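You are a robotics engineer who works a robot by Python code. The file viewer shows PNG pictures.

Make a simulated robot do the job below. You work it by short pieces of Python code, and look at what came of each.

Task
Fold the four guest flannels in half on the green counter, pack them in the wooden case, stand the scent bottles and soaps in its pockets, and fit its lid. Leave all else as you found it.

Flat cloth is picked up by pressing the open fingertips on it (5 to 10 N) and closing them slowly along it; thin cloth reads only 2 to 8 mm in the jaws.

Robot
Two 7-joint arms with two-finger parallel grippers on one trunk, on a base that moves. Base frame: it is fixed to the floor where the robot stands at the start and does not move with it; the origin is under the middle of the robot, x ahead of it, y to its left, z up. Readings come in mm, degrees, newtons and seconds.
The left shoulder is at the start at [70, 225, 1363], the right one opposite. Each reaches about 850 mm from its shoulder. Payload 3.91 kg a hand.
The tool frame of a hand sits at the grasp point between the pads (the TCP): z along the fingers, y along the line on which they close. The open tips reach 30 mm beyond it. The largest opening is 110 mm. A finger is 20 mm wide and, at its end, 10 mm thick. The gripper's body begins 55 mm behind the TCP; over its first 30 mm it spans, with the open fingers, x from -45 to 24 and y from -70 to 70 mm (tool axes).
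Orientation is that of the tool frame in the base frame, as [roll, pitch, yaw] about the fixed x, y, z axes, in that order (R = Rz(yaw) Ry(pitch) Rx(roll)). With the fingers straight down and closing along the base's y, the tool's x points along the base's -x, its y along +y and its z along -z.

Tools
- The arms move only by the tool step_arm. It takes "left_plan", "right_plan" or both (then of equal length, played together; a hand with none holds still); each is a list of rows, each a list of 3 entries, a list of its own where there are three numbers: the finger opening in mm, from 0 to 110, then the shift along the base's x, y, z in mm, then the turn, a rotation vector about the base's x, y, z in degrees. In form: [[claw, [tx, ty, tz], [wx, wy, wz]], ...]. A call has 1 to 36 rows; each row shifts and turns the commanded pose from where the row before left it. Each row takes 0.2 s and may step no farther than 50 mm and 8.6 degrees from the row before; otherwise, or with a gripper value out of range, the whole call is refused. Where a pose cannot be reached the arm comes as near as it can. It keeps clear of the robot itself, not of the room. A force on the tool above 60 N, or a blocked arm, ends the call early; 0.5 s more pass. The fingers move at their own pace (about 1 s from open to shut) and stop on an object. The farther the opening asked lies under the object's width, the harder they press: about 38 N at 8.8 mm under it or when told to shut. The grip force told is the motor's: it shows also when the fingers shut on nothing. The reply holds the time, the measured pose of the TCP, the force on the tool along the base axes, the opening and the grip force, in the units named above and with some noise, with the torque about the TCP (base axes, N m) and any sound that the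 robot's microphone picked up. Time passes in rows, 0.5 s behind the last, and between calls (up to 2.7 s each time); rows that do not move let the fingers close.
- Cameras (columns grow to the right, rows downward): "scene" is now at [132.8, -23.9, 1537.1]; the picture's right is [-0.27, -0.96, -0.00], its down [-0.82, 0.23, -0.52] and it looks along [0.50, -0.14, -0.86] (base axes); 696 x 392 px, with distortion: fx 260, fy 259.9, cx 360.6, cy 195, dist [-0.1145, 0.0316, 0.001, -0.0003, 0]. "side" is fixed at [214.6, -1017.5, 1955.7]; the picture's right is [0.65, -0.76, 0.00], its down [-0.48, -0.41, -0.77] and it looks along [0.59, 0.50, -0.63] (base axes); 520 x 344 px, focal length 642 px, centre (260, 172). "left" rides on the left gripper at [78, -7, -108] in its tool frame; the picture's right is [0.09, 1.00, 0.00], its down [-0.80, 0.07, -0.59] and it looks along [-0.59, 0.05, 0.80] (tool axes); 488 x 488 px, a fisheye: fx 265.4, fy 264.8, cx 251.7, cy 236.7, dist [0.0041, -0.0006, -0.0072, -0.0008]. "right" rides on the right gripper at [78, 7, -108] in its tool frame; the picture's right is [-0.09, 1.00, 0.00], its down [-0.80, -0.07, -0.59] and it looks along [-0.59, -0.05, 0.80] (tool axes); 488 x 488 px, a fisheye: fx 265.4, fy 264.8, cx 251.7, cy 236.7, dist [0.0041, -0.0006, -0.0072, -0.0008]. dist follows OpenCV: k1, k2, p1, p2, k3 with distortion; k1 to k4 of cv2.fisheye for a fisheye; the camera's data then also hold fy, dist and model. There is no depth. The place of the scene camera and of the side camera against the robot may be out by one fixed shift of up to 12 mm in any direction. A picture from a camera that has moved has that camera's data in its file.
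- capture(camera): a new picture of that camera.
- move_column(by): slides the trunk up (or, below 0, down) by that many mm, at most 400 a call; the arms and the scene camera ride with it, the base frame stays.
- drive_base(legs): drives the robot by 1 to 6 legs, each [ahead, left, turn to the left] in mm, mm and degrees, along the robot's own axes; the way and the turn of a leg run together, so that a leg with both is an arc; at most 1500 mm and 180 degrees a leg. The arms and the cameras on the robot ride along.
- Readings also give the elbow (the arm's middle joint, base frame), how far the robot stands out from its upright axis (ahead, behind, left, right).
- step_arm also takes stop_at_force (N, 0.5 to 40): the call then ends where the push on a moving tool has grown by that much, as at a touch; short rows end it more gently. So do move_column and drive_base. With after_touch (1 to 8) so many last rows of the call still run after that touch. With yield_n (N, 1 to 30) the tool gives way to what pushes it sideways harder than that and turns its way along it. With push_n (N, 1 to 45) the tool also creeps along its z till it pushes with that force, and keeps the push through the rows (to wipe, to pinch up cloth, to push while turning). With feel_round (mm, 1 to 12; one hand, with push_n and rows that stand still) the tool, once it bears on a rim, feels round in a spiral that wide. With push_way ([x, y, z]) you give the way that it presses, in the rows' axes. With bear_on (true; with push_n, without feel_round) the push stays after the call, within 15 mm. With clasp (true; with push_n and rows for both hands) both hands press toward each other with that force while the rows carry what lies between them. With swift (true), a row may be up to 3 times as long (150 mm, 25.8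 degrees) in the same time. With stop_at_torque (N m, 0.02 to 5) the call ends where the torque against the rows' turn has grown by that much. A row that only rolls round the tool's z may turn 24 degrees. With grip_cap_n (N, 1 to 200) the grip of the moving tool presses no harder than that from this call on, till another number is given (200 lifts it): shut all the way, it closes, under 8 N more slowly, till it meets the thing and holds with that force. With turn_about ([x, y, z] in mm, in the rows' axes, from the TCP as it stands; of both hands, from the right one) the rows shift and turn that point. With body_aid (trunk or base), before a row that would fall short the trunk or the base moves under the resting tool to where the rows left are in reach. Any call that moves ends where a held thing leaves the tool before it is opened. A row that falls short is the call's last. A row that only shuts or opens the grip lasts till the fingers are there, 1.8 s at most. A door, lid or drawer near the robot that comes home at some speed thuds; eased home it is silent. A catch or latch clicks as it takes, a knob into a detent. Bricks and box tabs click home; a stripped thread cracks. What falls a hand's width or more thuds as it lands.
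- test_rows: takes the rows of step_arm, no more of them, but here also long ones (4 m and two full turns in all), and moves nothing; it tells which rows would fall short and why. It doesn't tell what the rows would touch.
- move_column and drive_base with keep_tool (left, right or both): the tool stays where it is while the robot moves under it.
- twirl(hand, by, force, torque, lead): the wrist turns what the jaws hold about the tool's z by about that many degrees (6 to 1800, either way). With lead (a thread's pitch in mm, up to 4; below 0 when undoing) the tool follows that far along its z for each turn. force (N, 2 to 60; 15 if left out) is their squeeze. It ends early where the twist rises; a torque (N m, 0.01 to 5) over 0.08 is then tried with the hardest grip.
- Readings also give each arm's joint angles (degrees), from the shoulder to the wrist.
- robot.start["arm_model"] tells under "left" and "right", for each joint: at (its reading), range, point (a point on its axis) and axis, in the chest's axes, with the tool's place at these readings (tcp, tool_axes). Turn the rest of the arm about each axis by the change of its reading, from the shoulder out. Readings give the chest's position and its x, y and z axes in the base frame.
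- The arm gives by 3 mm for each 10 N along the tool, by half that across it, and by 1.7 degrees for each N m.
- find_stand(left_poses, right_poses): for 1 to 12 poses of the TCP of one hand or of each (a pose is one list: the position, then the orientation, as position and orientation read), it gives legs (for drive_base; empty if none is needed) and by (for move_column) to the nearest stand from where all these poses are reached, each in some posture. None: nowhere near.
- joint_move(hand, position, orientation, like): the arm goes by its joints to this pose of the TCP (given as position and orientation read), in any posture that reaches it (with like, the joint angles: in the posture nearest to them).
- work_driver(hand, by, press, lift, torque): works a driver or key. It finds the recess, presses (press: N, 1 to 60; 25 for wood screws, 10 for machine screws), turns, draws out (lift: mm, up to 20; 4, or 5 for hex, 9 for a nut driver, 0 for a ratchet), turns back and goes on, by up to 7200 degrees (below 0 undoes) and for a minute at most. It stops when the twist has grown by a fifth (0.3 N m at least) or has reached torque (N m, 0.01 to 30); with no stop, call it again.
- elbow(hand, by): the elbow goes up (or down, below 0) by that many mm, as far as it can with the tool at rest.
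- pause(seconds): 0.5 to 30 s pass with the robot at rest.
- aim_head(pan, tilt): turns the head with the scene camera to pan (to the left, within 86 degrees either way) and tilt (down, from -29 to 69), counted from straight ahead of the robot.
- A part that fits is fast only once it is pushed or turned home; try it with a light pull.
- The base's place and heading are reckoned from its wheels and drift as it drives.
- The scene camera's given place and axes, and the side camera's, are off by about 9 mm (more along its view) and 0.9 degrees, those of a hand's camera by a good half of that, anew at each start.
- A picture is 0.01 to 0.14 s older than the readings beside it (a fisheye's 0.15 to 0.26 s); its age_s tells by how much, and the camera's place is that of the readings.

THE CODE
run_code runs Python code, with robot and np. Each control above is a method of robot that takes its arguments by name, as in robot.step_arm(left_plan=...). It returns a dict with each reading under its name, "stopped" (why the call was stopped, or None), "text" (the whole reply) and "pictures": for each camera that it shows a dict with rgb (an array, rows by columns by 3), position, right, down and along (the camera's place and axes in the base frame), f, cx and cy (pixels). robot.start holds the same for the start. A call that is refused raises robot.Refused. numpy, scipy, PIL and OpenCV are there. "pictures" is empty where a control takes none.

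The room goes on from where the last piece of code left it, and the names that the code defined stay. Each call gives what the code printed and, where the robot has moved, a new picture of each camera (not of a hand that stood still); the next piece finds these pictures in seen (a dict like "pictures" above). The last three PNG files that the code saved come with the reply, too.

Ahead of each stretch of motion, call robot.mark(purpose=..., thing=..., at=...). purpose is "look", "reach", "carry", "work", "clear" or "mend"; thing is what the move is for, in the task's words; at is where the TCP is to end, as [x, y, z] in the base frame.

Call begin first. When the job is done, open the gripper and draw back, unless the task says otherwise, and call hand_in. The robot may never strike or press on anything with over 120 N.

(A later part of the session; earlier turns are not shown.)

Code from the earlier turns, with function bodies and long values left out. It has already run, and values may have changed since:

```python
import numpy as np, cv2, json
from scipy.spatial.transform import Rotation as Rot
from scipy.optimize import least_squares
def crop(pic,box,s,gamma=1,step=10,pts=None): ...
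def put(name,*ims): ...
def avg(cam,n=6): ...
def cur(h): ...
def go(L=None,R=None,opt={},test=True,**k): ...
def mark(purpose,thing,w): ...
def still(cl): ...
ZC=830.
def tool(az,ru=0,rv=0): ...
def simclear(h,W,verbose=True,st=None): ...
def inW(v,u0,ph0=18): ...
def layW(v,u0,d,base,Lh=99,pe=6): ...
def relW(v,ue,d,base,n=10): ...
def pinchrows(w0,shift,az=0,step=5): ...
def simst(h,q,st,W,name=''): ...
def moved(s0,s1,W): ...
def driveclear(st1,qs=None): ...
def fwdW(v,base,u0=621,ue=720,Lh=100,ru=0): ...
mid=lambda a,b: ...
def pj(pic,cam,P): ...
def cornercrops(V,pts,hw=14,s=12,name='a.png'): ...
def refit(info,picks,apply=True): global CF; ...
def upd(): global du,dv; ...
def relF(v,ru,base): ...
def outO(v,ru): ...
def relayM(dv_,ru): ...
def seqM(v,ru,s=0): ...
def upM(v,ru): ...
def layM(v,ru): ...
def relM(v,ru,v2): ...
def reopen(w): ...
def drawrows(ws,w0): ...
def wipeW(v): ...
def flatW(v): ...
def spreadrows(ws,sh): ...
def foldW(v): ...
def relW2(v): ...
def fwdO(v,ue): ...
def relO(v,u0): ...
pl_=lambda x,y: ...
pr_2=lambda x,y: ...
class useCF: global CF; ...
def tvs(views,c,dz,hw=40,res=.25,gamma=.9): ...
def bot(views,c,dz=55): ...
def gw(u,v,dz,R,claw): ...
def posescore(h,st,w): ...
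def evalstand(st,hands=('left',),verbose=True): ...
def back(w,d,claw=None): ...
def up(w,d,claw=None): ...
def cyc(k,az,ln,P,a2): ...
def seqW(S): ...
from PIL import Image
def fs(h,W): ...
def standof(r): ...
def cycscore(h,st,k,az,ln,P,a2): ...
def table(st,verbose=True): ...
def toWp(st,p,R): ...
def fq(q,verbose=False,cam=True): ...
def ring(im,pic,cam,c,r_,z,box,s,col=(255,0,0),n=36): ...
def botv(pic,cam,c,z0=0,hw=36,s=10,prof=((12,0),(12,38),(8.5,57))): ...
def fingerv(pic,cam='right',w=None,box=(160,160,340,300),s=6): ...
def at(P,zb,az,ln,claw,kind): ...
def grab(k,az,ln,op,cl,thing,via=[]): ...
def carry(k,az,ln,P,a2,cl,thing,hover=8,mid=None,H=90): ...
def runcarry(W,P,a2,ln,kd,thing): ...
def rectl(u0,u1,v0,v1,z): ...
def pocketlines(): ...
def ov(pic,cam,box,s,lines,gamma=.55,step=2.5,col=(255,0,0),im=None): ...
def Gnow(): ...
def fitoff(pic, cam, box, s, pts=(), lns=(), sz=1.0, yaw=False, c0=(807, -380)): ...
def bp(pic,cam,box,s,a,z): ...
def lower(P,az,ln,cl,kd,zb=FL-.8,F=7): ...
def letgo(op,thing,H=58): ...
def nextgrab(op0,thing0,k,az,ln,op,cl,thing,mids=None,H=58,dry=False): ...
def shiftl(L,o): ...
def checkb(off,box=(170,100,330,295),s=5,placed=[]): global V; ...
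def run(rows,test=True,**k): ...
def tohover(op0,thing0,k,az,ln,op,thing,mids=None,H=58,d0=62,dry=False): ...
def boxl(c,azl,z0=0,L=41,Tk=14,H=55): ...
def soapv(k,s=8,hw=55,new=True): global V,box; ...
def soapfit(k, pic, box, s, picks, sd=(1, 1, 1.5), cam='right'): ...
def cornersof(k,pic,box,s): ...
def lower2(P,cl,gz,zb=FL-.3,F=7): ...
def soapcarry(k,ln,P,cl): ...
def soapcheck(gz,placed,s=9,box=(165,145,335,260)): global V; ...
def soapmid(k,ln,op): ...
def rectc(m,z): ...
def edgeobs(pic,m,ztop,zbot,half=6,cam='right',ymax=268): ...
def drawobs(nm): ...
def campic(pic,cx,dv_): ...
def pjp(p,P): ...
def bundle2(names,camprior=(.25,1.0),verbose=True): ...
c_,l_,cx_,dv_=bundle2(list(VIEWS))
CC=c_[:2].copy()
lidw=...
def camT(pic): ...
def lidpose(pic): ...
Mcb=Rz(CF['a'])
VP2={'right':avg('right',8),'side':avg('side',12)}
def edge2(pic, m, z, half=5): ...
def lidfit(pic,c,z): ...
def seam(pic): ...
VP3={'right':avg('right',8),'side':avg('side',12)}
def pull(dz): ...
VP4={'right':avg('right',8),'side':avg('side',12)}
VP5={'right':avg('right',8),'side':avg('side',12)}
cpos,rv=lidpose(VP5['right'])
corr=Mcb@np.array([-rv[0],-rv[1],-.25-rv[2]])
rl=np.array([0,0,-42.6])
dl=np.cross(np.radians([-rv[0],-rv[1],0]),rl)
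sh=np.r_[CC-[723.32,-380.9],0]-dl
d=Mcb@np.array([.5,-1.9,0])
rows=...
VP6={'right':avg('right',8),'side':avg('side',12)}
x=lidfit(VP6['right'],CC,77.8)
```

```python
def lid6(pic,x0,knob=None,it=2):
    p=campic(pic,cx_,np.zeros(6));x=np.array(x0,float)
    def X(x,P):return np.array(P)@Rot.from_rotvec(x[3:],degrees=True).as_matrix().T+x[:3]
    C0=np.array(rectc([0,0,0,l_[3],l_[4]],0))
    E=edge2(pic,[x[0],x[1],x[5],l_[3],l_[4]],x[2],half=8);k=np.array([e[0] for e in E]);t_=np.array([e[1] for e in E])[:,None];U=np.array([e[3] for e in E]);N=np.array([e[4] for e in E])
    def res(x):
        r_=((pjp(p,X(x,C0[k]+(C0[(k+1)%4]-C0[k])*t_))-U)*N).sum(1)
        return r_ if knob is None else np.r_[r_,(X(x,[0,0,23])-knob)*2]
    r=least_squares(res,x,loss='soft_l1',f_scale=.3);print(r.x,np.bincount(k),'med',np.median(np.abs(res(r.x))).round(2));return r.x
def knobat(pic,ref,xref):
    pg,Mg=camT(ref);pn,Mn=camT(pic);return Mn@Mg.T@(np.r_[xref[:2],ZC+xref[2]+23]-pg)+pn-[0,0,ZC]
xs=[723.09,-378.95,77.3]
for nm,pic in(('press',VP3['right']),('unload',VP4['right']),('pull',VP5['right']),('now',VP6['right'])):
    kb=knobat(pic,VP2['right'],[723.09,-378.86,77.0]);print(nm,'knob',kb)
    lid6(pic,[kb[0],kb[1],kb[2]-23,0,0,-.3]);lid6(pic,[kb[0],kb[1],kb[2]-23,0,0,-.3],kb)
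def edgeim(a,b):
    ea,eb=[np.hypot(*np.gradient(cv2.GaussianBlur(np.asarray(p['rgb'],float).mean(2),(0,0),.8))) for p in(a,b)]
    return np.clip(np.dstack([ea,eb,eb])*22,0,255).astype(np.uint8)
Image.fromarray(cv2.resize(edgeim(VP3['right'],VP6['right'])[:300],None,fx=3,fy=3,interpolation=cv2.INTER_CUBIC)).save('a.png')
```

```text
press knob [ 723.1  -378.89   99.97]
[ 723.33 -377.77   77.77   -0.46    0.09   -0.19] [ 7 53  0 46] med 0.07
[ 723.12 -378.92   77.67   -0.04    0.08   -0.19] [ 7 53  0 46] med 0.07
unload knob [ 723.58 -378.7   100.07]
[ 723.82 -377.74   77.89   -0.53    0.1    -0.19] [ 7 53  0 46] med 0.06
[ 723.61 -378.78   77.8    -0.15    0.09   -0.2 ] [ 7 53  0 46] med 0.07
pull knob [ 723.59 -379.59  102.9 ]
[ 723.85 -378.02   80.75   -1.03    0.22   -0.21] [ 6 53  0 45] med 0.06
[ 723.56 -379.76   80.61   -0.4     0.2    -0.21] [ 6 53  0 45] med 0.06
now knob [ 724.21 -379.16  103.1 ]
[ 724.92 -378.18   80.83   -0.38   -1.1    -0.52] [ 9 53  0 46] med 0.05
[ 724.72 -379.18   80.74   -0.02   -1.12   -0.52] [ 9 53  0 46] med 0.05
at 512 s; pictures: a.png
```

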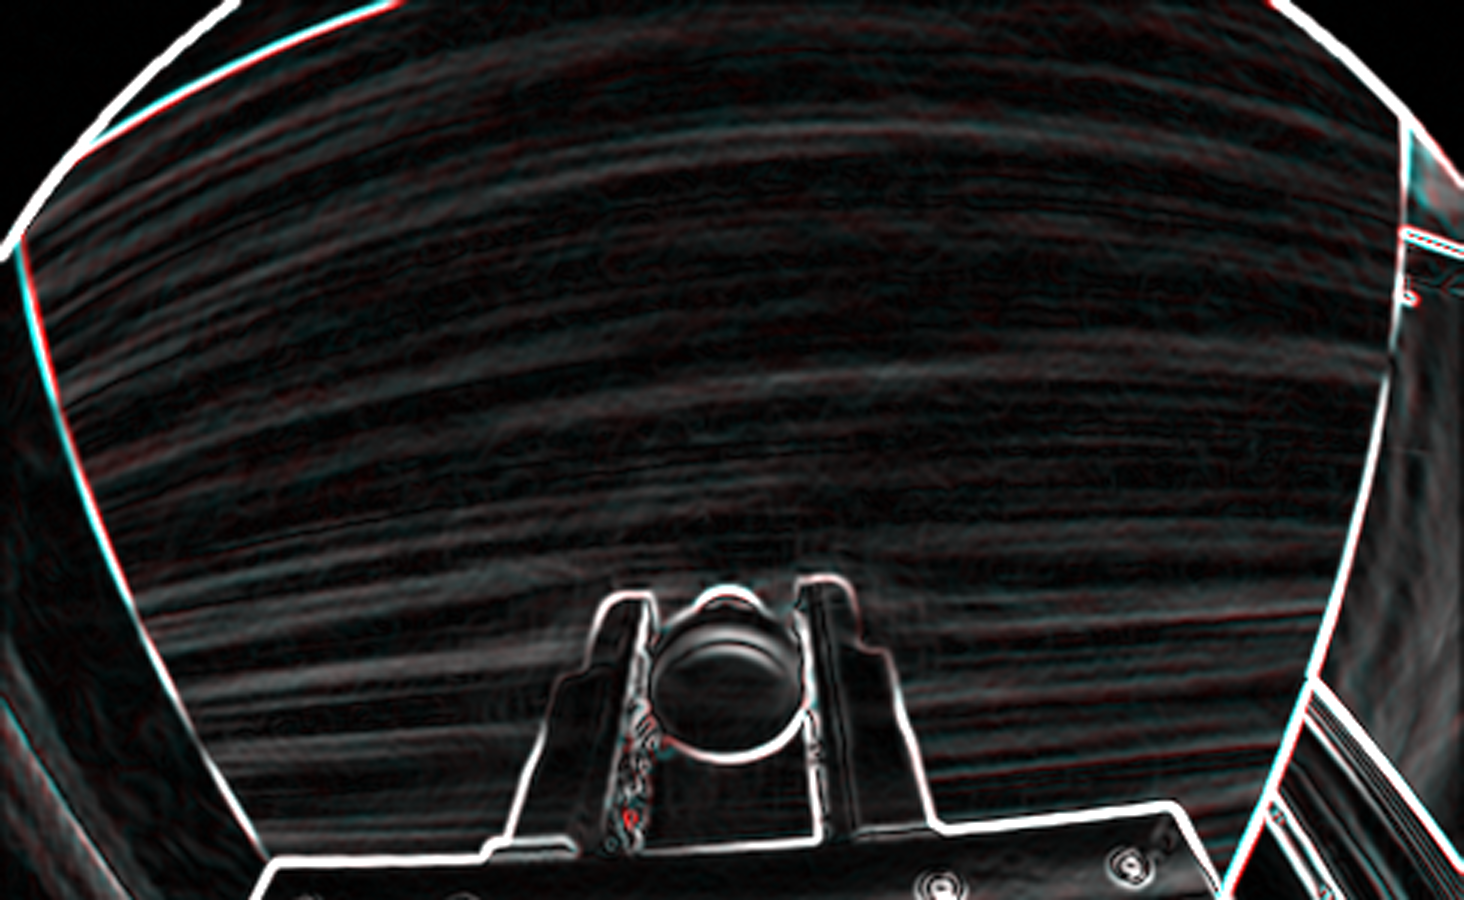

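```python
d=Mcb@np.array([-1.4,.1,0])
rows=[[17,(d+[0,0,2]).round(2).tolist(),[0,0,.3]],[17,[0,0,0],[0,0,0]],[17,[0,0,-2.5],[0,0,0]],[17,[0,0,0],[0,0,0]]]
r=run({'right_plan':rows},test=False)
VP6={'right':avg('right',8),'side':avg('side',12)};kb=knobat(VP6['right'],VP2['right'],[723.09,-378.86,77.0]);x=lid6(VP6['right'],[kb[0],kb[1],kb[2]-23,0,0,-.3],kb);print(seam(VP6['side'])[1].round(0).astype(int).tolist())
```

```text
t 512.5 stopped None base [988.9, -557.4, 54.2] chest z 1411.5
left tip(c) [ 243.9 -198.   954.1] z-axis [-0.37, 0.06, -0.93] az -44.5 F [0.2, 2.4, 0.4] w 26.2 g 0.2 q [-40, 27, 4, 125, 40, -97, 47] elb [ 147. -507. 1194.]
right tip(c) [ 722.8 -379.1  913.1] z-axis [0.01, -0.0, -1.0] az 0.0 F [1.8, -0.6, 7.8] w 28.9 g 37.8 q [73, 27, -115, 111, -65, -26, 54] elb [ 966. -477. 1321.]
  > right joints allow a turn about the tool's z of: [130.0, -240.0]
[ 724.19 -379.17   80.73   -0.03   -1.19   -0.32] [ 9 53  0 46] med 0.06
[97, 98, 98, 98, 97, 97, 97, 97, 98, 99, 101, 104, 105, 101, 89, 71, 56, 49, 50, 56, 63, 64, 62, 59, 57, 56, 54, 52, 51, 50, 49, 48, 48, 47, 48, 48, 49]
at 513 s; pictures: scene, side
```

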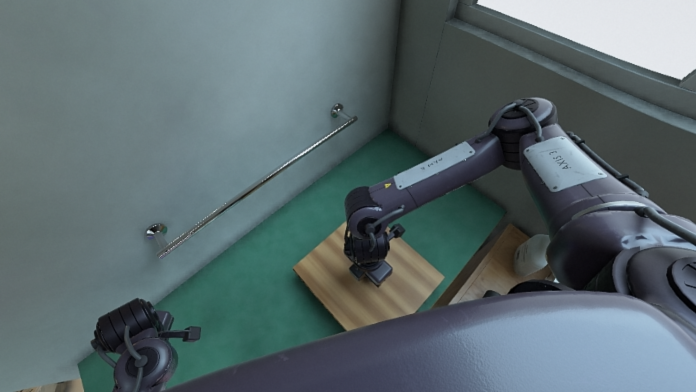

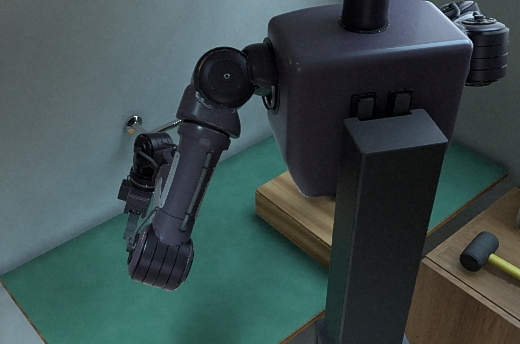

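```python
mark('work','lid',lidw(CC,63))
d=Mcb@np.array([-1.3,.1,0])
r=run({'right_plan':[[17,d.round(2).tolist(),[0,0,.1]],[17,[0,0,0],[0,0,0]]]},test=False)
r=run({'right_plan':still([17]*5)},test=False,push_n=45,feel_round=2.5);print(r['text'][r['text'].find('right_position'):])
VP7={'right':avg('right',8),'side':avg('side',12)};kb=knobat(VP7['right'],VP2['right'],[723.09,-378.86,77.0]);x=lid6(VP7['right'],[kb[0],kb[1],kb[2]-23,0,0,-.3],kb);lidfit(VP7['right'],CC,77.4);print(seam(VP7['side'])[1].round(0).astype(int).tolist());put('b.png',crop(VP7['side'],(240,155,350,280),8,.7))
```

```text
t 513.3 stopped None base [988.8, -557.4, 54.2] chest z 1411.2
left tip(c) [ 244.  -197.3  953.7] z-axis [-0.37, 0.06, -0.93] az -44.5 F [-0.3, 2.7, 0.7] w 26.2 g 0.0 q [-40, 27, 4, 125, 40, -97, 47] elb [ 147. -507. 1194.]
right tip(c) [ 720.3 -378.8  910.1] z-axis [0.01, 0.0, -1.0] az 0.4 F [0.8, 0.0, -0.4] w 28.9 g 38.0 q [72, 27, -115, 111, -64, -27, 53] elb [ 965. -478. 1319.]
  > right joints allow a turn about the tool's z of: [130.0, -240.0]
t 530.2 stopped None base [988.6, -557.4, 54.2] chest z 1411.3
left tip(c) [ 243.4 -197.8  953.9] z-axis [-0.37, 0.06, -0.93] az -44.5 F [-0.1, 2.0, 1.1] w 26.2 g 0.0 q [-40, 27, 4, 125, 40, -97, 47] elb [ 147. -507. 1194.]
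right tip(c) [ 719.8 -378.2  910. ] z-axis [0.01, 0.0, -1.0] az 4.3 F [-3.1, -8.2, 2.3] w 28.9 g 37.9 q [71, 27, -114, 111, -65, -27, 48] elb [ 966. -480. 1316.]
  > right joints allow a turn about the tool's z of: [130.0, -240.0]
  > the right tool went since the first touch: [-0.3, 0.7, -0.1]
right_position: [1230.7, -359.5, 940.0]
right_orientation: [-180.0, -0.3, -2.9]
right_contact_force: [-3.1, -8.2, 2.3]
right_mean force: [0.33, -1.73, 4.36]
right_torque: [0.34, -0.03, -0.55]
right_gripper_width: 28.9
right_grip_force: 37.9
right_joint angles: [71.4, 27.1, -114.0, 110.6, -64.7, -26.8, 48.3]
right_elbow: [1462.0, -491.0, 1316.0]
right joints allow a turn about the tool's z of: [130.0, -240.0]
the right tool went since the first touch: [-0.3, 0.7, -0.1]
trunk travel left (down, up): [-907.0, 33.0]
robot x, y, heading: [988.6, -557.4, 54.2]
stands out: [400.0, 260.0, 440.0, 420.0]
chest position: [990.2, -555.6, 1411.3]
chest axes: [[0.5815, 0.8135, -0.001], [-0.8135, 0.5815, -0.0008], [-0.0001, 0.0013, 1.0]]
head pan, tilt: [-15.9, 58.7]
[ 720.7  -378.36   77.56   -0.04    0.14   -0.16] [ 0 51  0 48] med 0.06
[ 707.27 -378.32   77.85   -0.16] [ 0 52  0 49] rms 0.07
[95, 96, 97, 98, 99, 99, 99, 98, 98, 98, 98, 99, 100, 103, 105, 106, 101, 86, 68, 56, 53, 55, 58, 59, 58, 56, 54, 52, 51, 49, 48, 48, 47, 47, 47, 47, 48]
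at 530 s; pictures: scene, right, side, b.png
```

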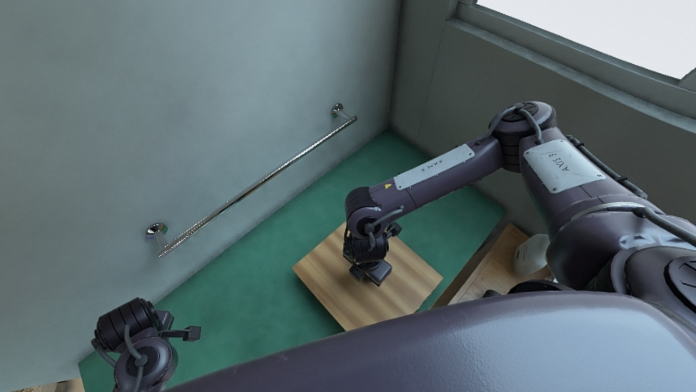

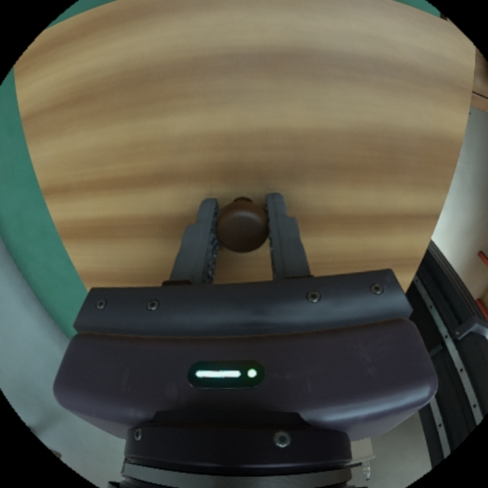

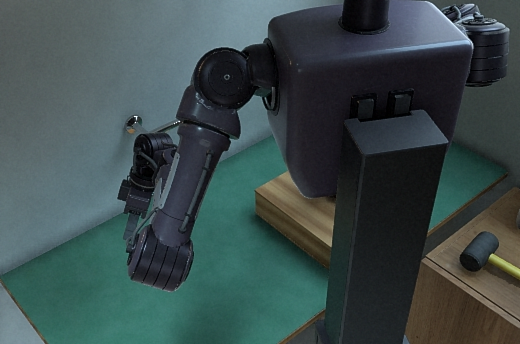

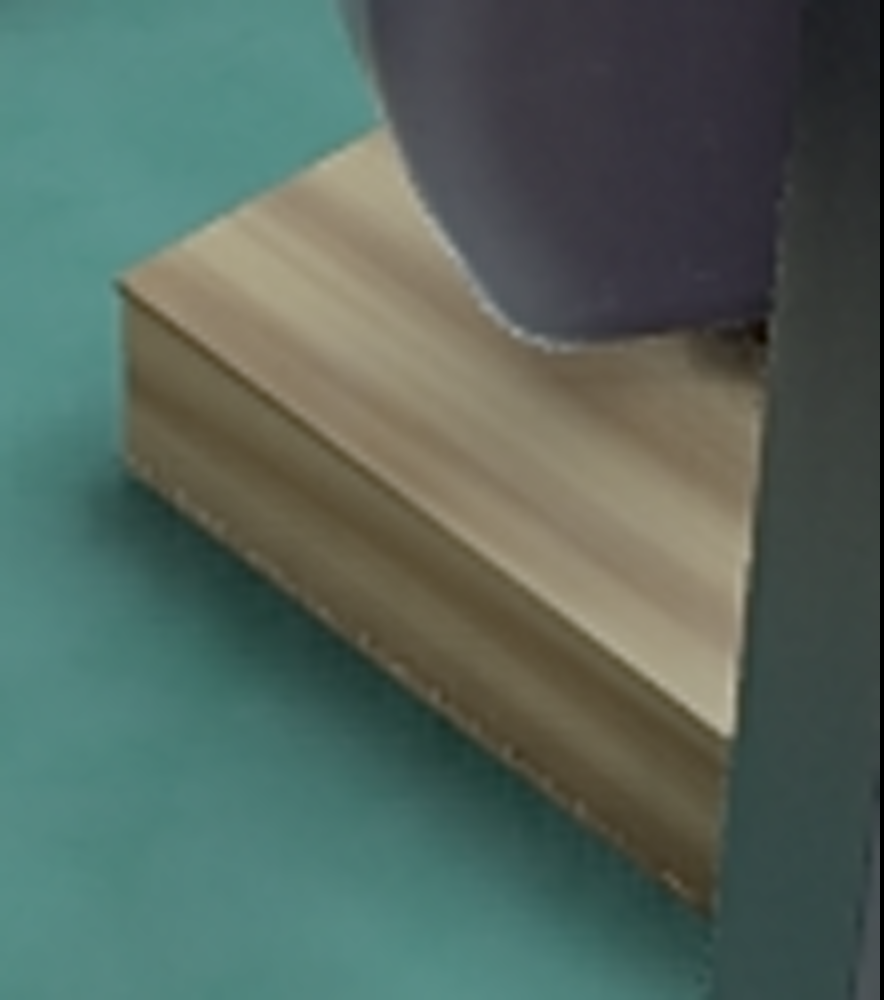

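```python
d=Mcb@np.array([1.6,-.2,0])+[-.45,-1.2,0]
r=run({'right_plan':[[17,(d+[0,0,1.5]).round(2).tolist(),[0,0,-1.0]],[17,[0,0,0],[0,0,0]]]},test=False);print(r['right_torque'])
VP8={'right':avg('right',8),'side':avg('side',12)};kb=knobat(VP8['right'],VP2['right'],[723.09,-378.86,77.0]);x=lid6(VP8['right'],[kb[0],kb[1],kb[2]-23,0,0,-.3],kb);print(seam(VP8['side'])[1].round(0).astype(int).tolist())
if x[2]<79:
    r=run({'right_plan':still([17]*9)},test=False,push_n=45);print(r['text'][r['text'].find('right_position'):][:420]);print([l for l in r['text'].split('\n') if ':' not in l or 'sound' in l or 'hear' in l])
    VP9={'right':avg('right',8),'side':avg('side',12)};kb=knobat(VP9['right'],VP2['right'],[723.09,-378.86,77.0]);x=lid6(VP9['right'],[kb[0],kb[1],kb[2]-23,0,0,-.3],kb);print(seam(VP9['side'])[1].round(0).astype(int).tolist());put('b.png',crop(VP9['side'],(240,155,350,280),8,.7))
```

```text
t 530.7 stopped None base [988.8, -557.3, 54.2] chest z 1411.3
left tip(c) [ 243.6 -197.3  953.8] z-axis [-0.37, 0.06, -0.93] az -44.5 F [0.0, 1.9, 1.5] w 26.2 g 0.1 q [-40, 27, 4, 125, 40, -97, 47] elb [ 147. -507. 1194.]
right tip(c) [ 720.8 -378.1  910.1] z-axis [0.01, 0.0, -1.0] az 3.8 F [-3.2, -5.9, -1.4] w 28.9 g 37.9 q [71, 27, -114, 111, -65, -27, 49] elb [ 967. -480. 1316.]
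  > right joints allow a turn about the tool's z of: [130.0, -240.0]
[0.37, 0.03, 0.37]
[ 721.68 -378.34   77.63    0.02   -0.09   -0.76] [ 0 52  0 47] med 0.06
[95, 96, 97, 98, 99, 99, 98, 98, 97, 98, 98, 100, 101, 104, 106, 103, 91, 73, 58, 53, 55, 58, 59, 59, 58, 56, 54, 52, 50, 49, 48, 48, 47, 47, 47, 48, 49]
t 532.6 stopped None base [988.8, -557.4, 54.2] chest z 1411.6
left tip(c) [ 243.3 -199.3  954.1] z-axis [-0.37, 0.06, -0.93] az -44.5 F [-0.3, 1.5, 0.8] w 26.2 g 0.0 q [-39, 27, 4, 125, 40, -97, 47] elb [ 146. -506. 1193.]
right tip(c) [ 720.8 -378.1  910. ] z-axis [0.01, 0.0, -1.0] az 3.7 F [1.2, -9.5, 41.0] w 28.9 g 38.4 q [71, 27, -114, 110, -65, -27, 49] elb [ 966. -480. 1315.]
  > right joints allow a turn about the tool's z of: [140.0, -240.0]
right_position: [1231.5, -359.6, 940.0]
right_orientation: [-179.9, -0.6, -3.5]
right_contact_force: [1.2, -9.5, 41.0]
right_mean force: [0.43, -8.63, 34.97]
right_torque: [0.04, 0.02, 0.24]
right_gripper_width: 28.9
right_grip_force: 38.4
right_joint angles: [71.1, 27.1, -113.6, 110.1, -65.0, -26.9, 48.6]
right_elbow: [1462.0, -491.0, 1315.0]
right joints allow a turn about the tool's z of: [140.0, -240.0]
trunk tra
[]
[ 721.58 -378.4    77.49   -0.04    0.06   -0.16] [ 1 52  0 47] med 0.06
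[96, 97, 98, 99, 99, 99, 99, 98, 98, 98, 99, 100, 102, 104, 107, 104, 92, 73, 58, 52, 54, 57, 58, 58, 57, 55, 53, 52, 50, 49, 48, 47, 47, 47, 47, 47, 48]
at 533 s; pictures: scene, side, b.png
```

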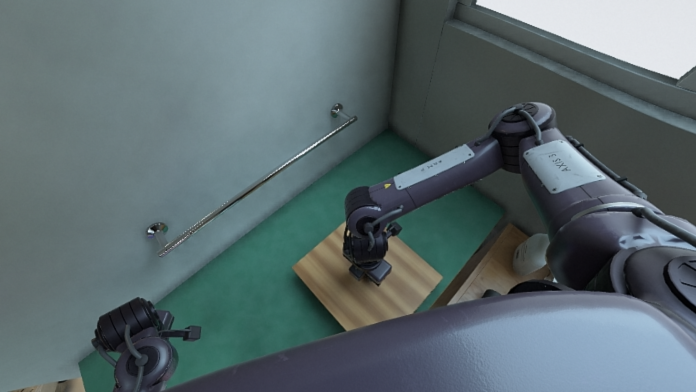

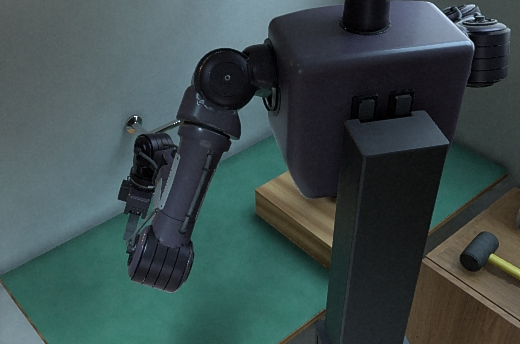

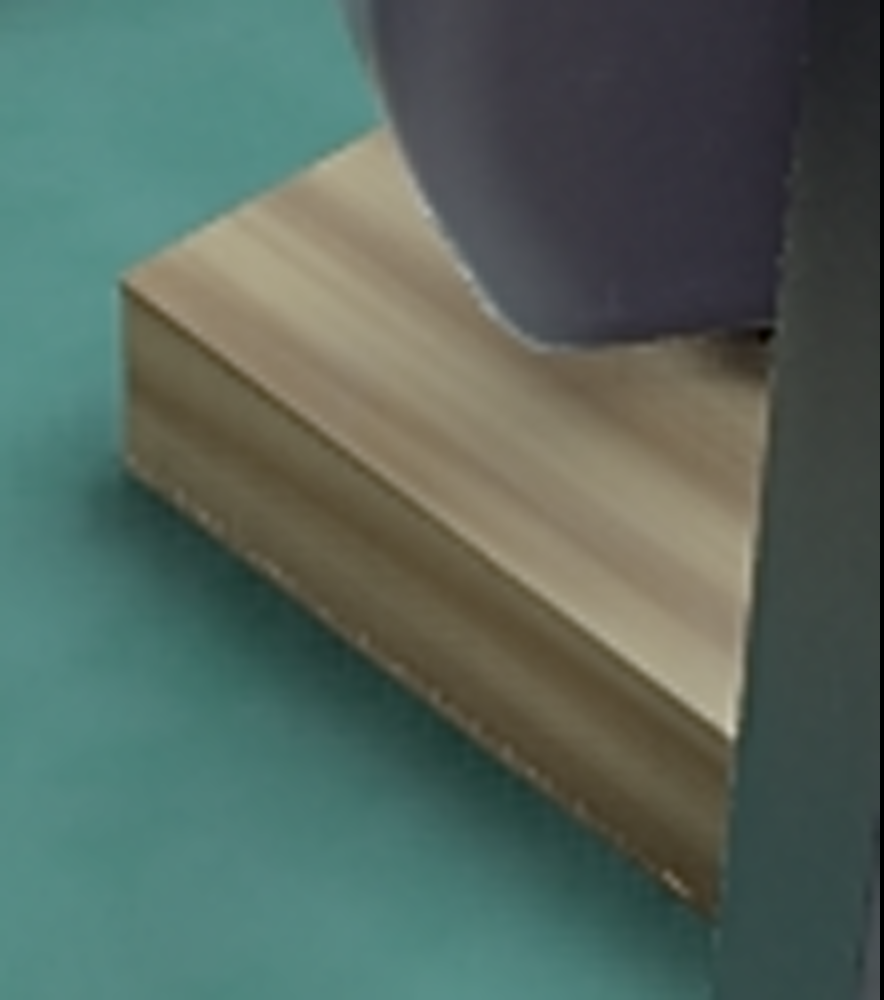

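```python
fin=gw(940,-420,190,tool(0),70);mark('clear','lid',fin)
r=run({'right_plan':[[17,[0,-.4,4.6],[0,0,0]]]*3+still([17])},test=False)
print(r['right_contact_force'],r['right_position'])
if r['right_position'][2]<941:
    r=run({'right_plan':still([46])},test=False)
    w0=cur('right');W=[up(w0,25,46),(w0[0]+[10,-2,58],w0[1],52),fin];simclear('right',W);r=go(None,W,vmax=34,tail=1)
    VF={'right':avg('right',14),'side':avg('side',14),'scene':avg('scene',14)}
    put('a.png',crop(VF['right'],(40,60,460,290),3,.7));put('b.png',ov(VF['scene'],'scene',(280,195,460,345),7,rectl(721.6-136.4,721.6+136.4,-378.4-153,-378.4+153,77.5),.8,6));put('c.png',crop(VF['side'],(240,155,350,280),8,.7))
    print(seam(VF['side'])[1].round(0).astype(int).tolist())
```

```text
t 533.5 stopped None base [988.7, -557.3, 54.3] chest z 1410.9
left tip(c) [ 243.4 -197.1  954.1] z-axis [-0.37, 0.06, -0.93] az -44.5 F [1.0, 1.9, 0.0] w 26.2 g 0.1 q [-40, 27, 4, 125, 40, -97, 47] elb [ 145. -506. 1194.]
right tip(c) [ 720.8 -378.1  910. ] z-axis [0.01, 0.0, -1.0] az 3.7 F [-3.6, -4.0, 2.6] w 28.9 g 38.1 q [71, 27, -114, 111, -65, -27, 49] elb [ 967. -481. 1315.]
  > right joints allow a turn about the tool's z of: [130.0, -240.0]
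[-3.6, -4.0, 2.6] [1231.6, -359.6, 940.0]
t 535.3 stopped None base [988.8, -557.4, 54.2] chest z 1411.4
left tip(c) [ 243.8 -197.5  953.9] z-axis [-0.37, 0.06, -0.93] az -44.5 F [0.6, 2.1, 0.4] w 26.2 g 0.0 q [-40, 27, 4, 125, 40, -97, 47] elb [ 147. -507. 1194.]
right tip(c) [ 721.3 -379.   910. ] z-axis [0.01, 0.0, -1.0] az 3.2 F [-0.9, -2.4, 0.2] w 45.8 g 0.0 q [71, 27, -114, 111, -65, -27, 50] elb [ 967. -481. 1315.]
  > right joints allow a turn about the tool's z of: [130.0, -240.0]
right wall,rail,back,counter [303. 235. 149. 163.] err 0.0 q [  86.   69. -108.  116.  -71.  -11.   18.]
rows 11
t 538.4 stopped None base [988.8, -557.4, 54.2] chest z 1410.5
left tip(c) [ 244.7 -197.9  954.2] z-axis [-0.37, 0.06, -0.93] az -44.5 F [0.4, 2.3, -0.6] w 26.2 g 0.1 q [-40, 27, 4, 125, 40, -97, 47] elb [ 146. -507. 1193.]
right tip(c) [ 941.3 -419.3 1007.4] z-axis [-0.0, -0.0, -1.0] az -0.1 F [0.3, -1.0, -0.8] w 70.0 g 0.1 q [92, 69, -116, 118, -69, -10, 19] elb [1037. -669. 1407.]
  > right joints allow a turn about the tool's z of: [150.0, -190.0]
[120, 121, 123, 124, 124, 124, 123, 122, 122, 122, 123, 125, 128, 132, 133, 123, 101, 75, 58, 56, 60, 61, 61, 59, 58, 56, 54, 53, 51, 50, 49, 48, 48, 48, 48, 48, 49]
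at 538 s; pictures: scene, right, side, a.png, b.png, c.png
```

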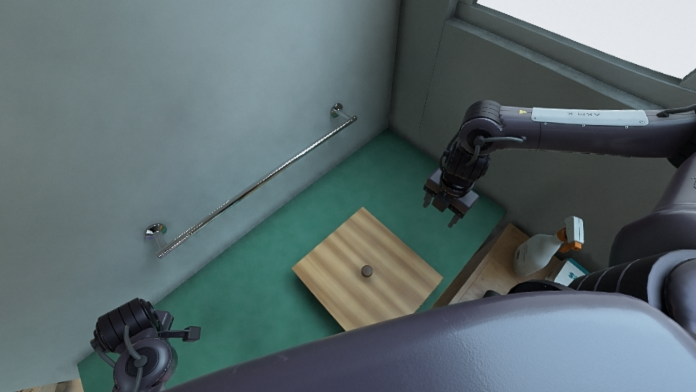

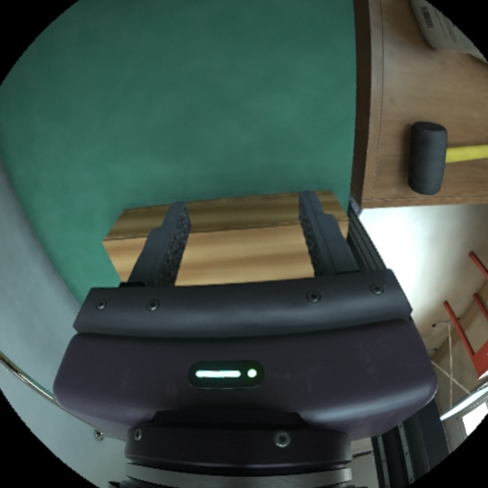

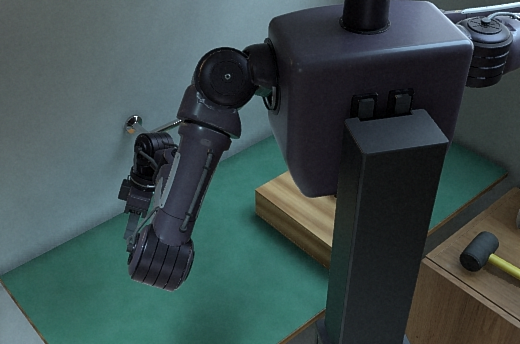

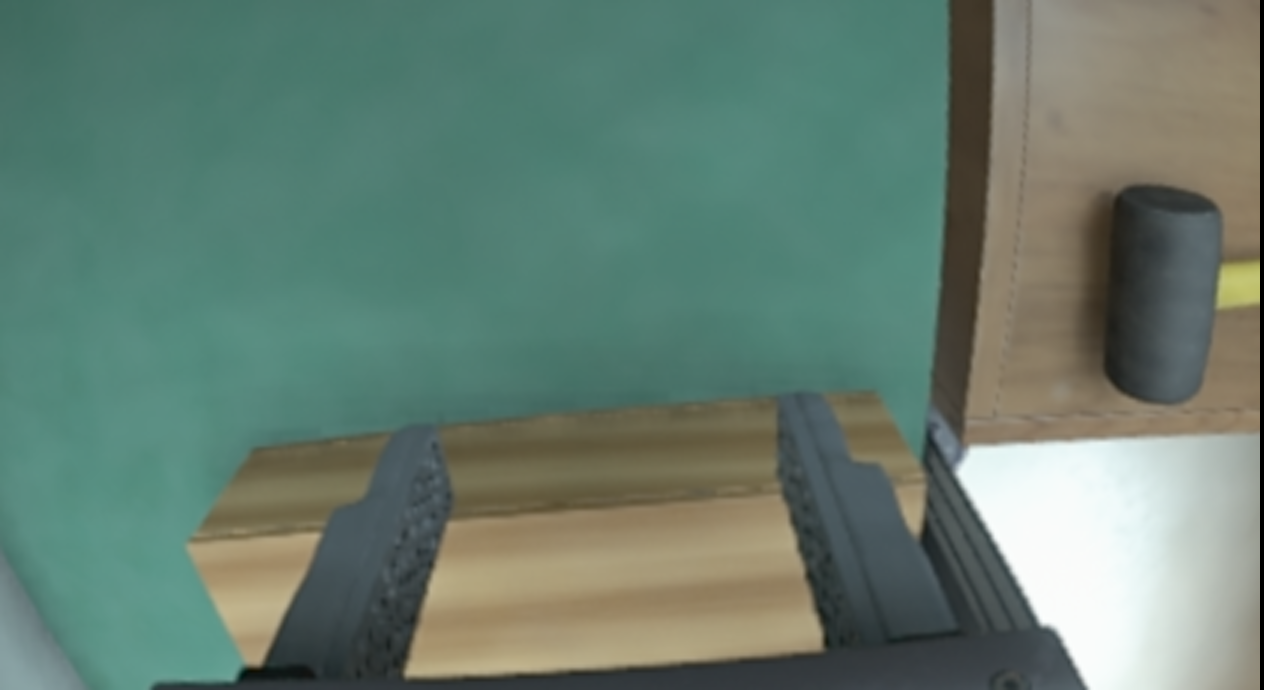

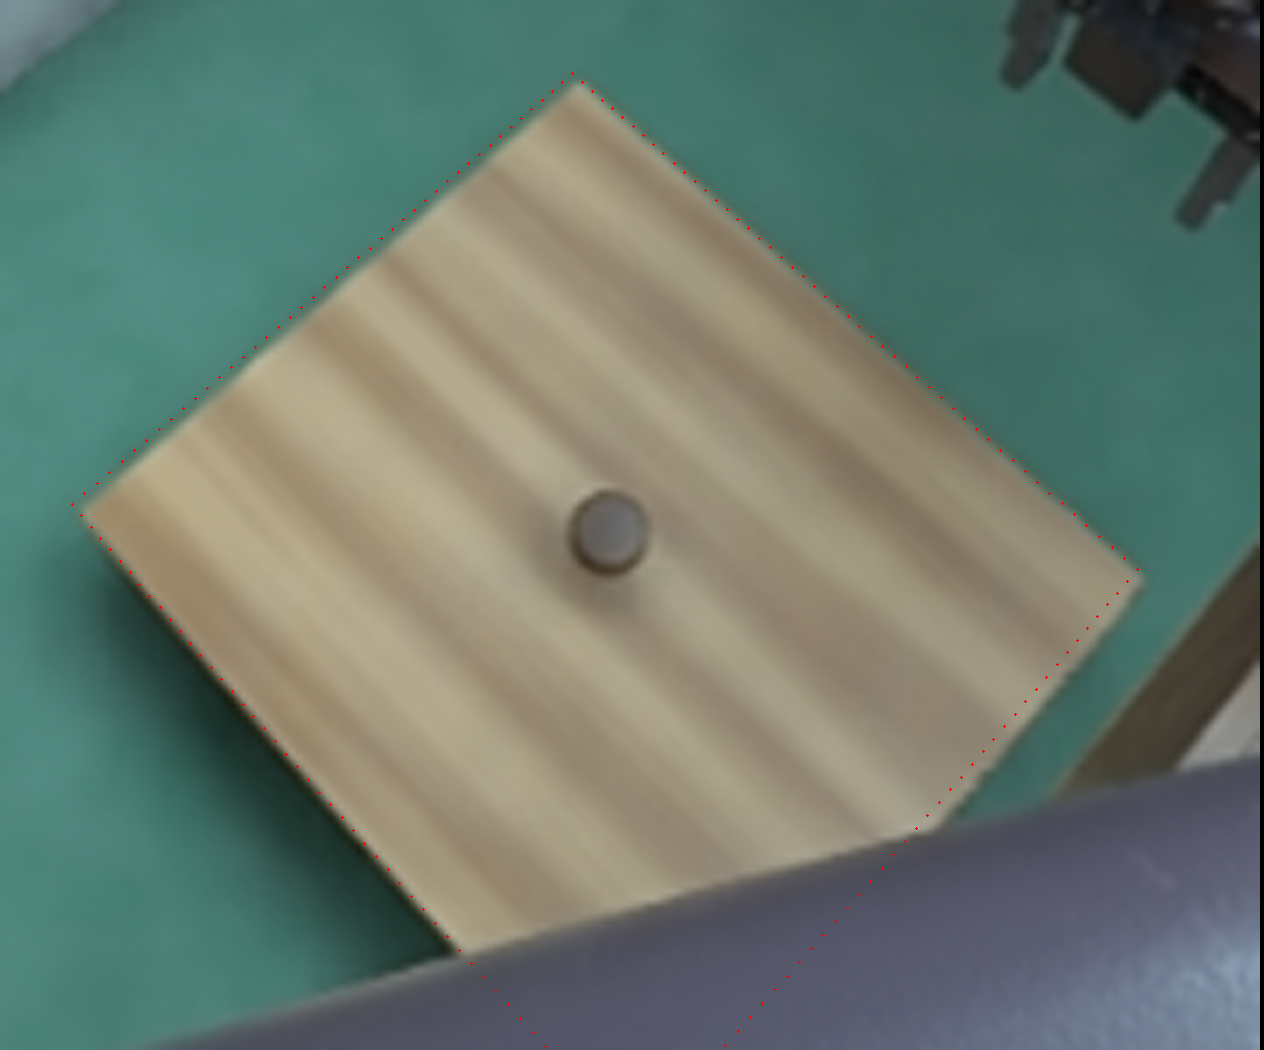

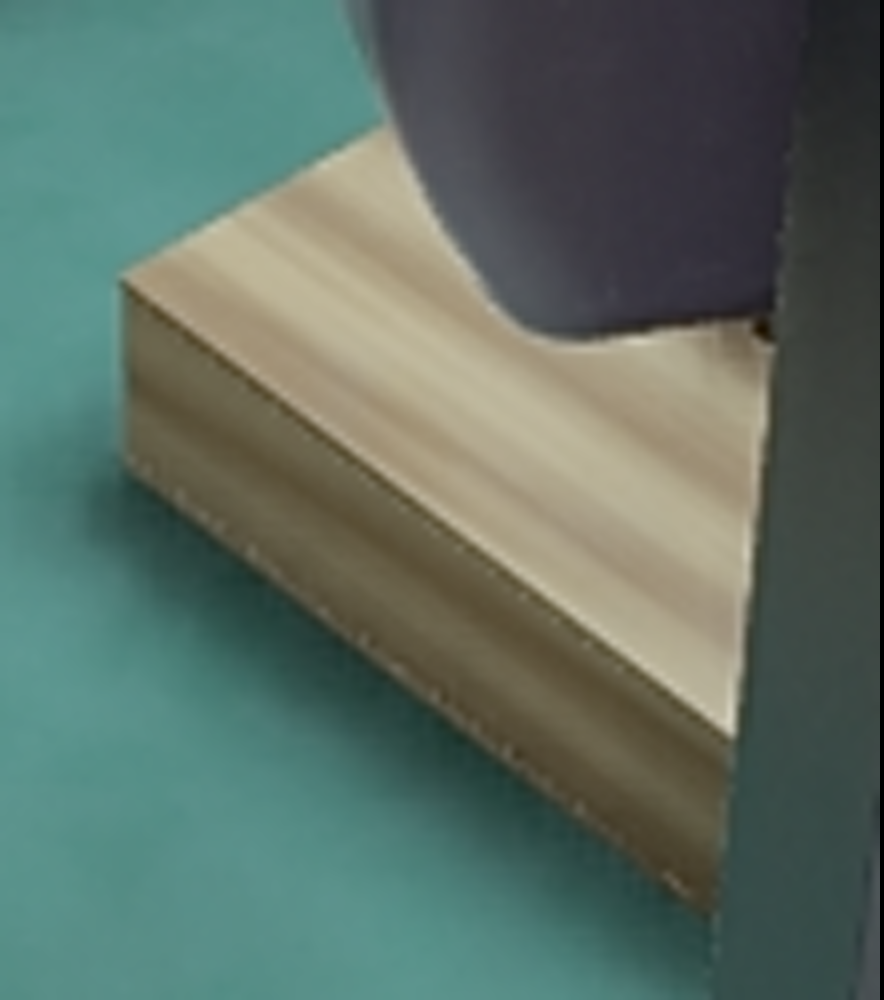

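Request:
hand_in()

```text
Handed in.
```

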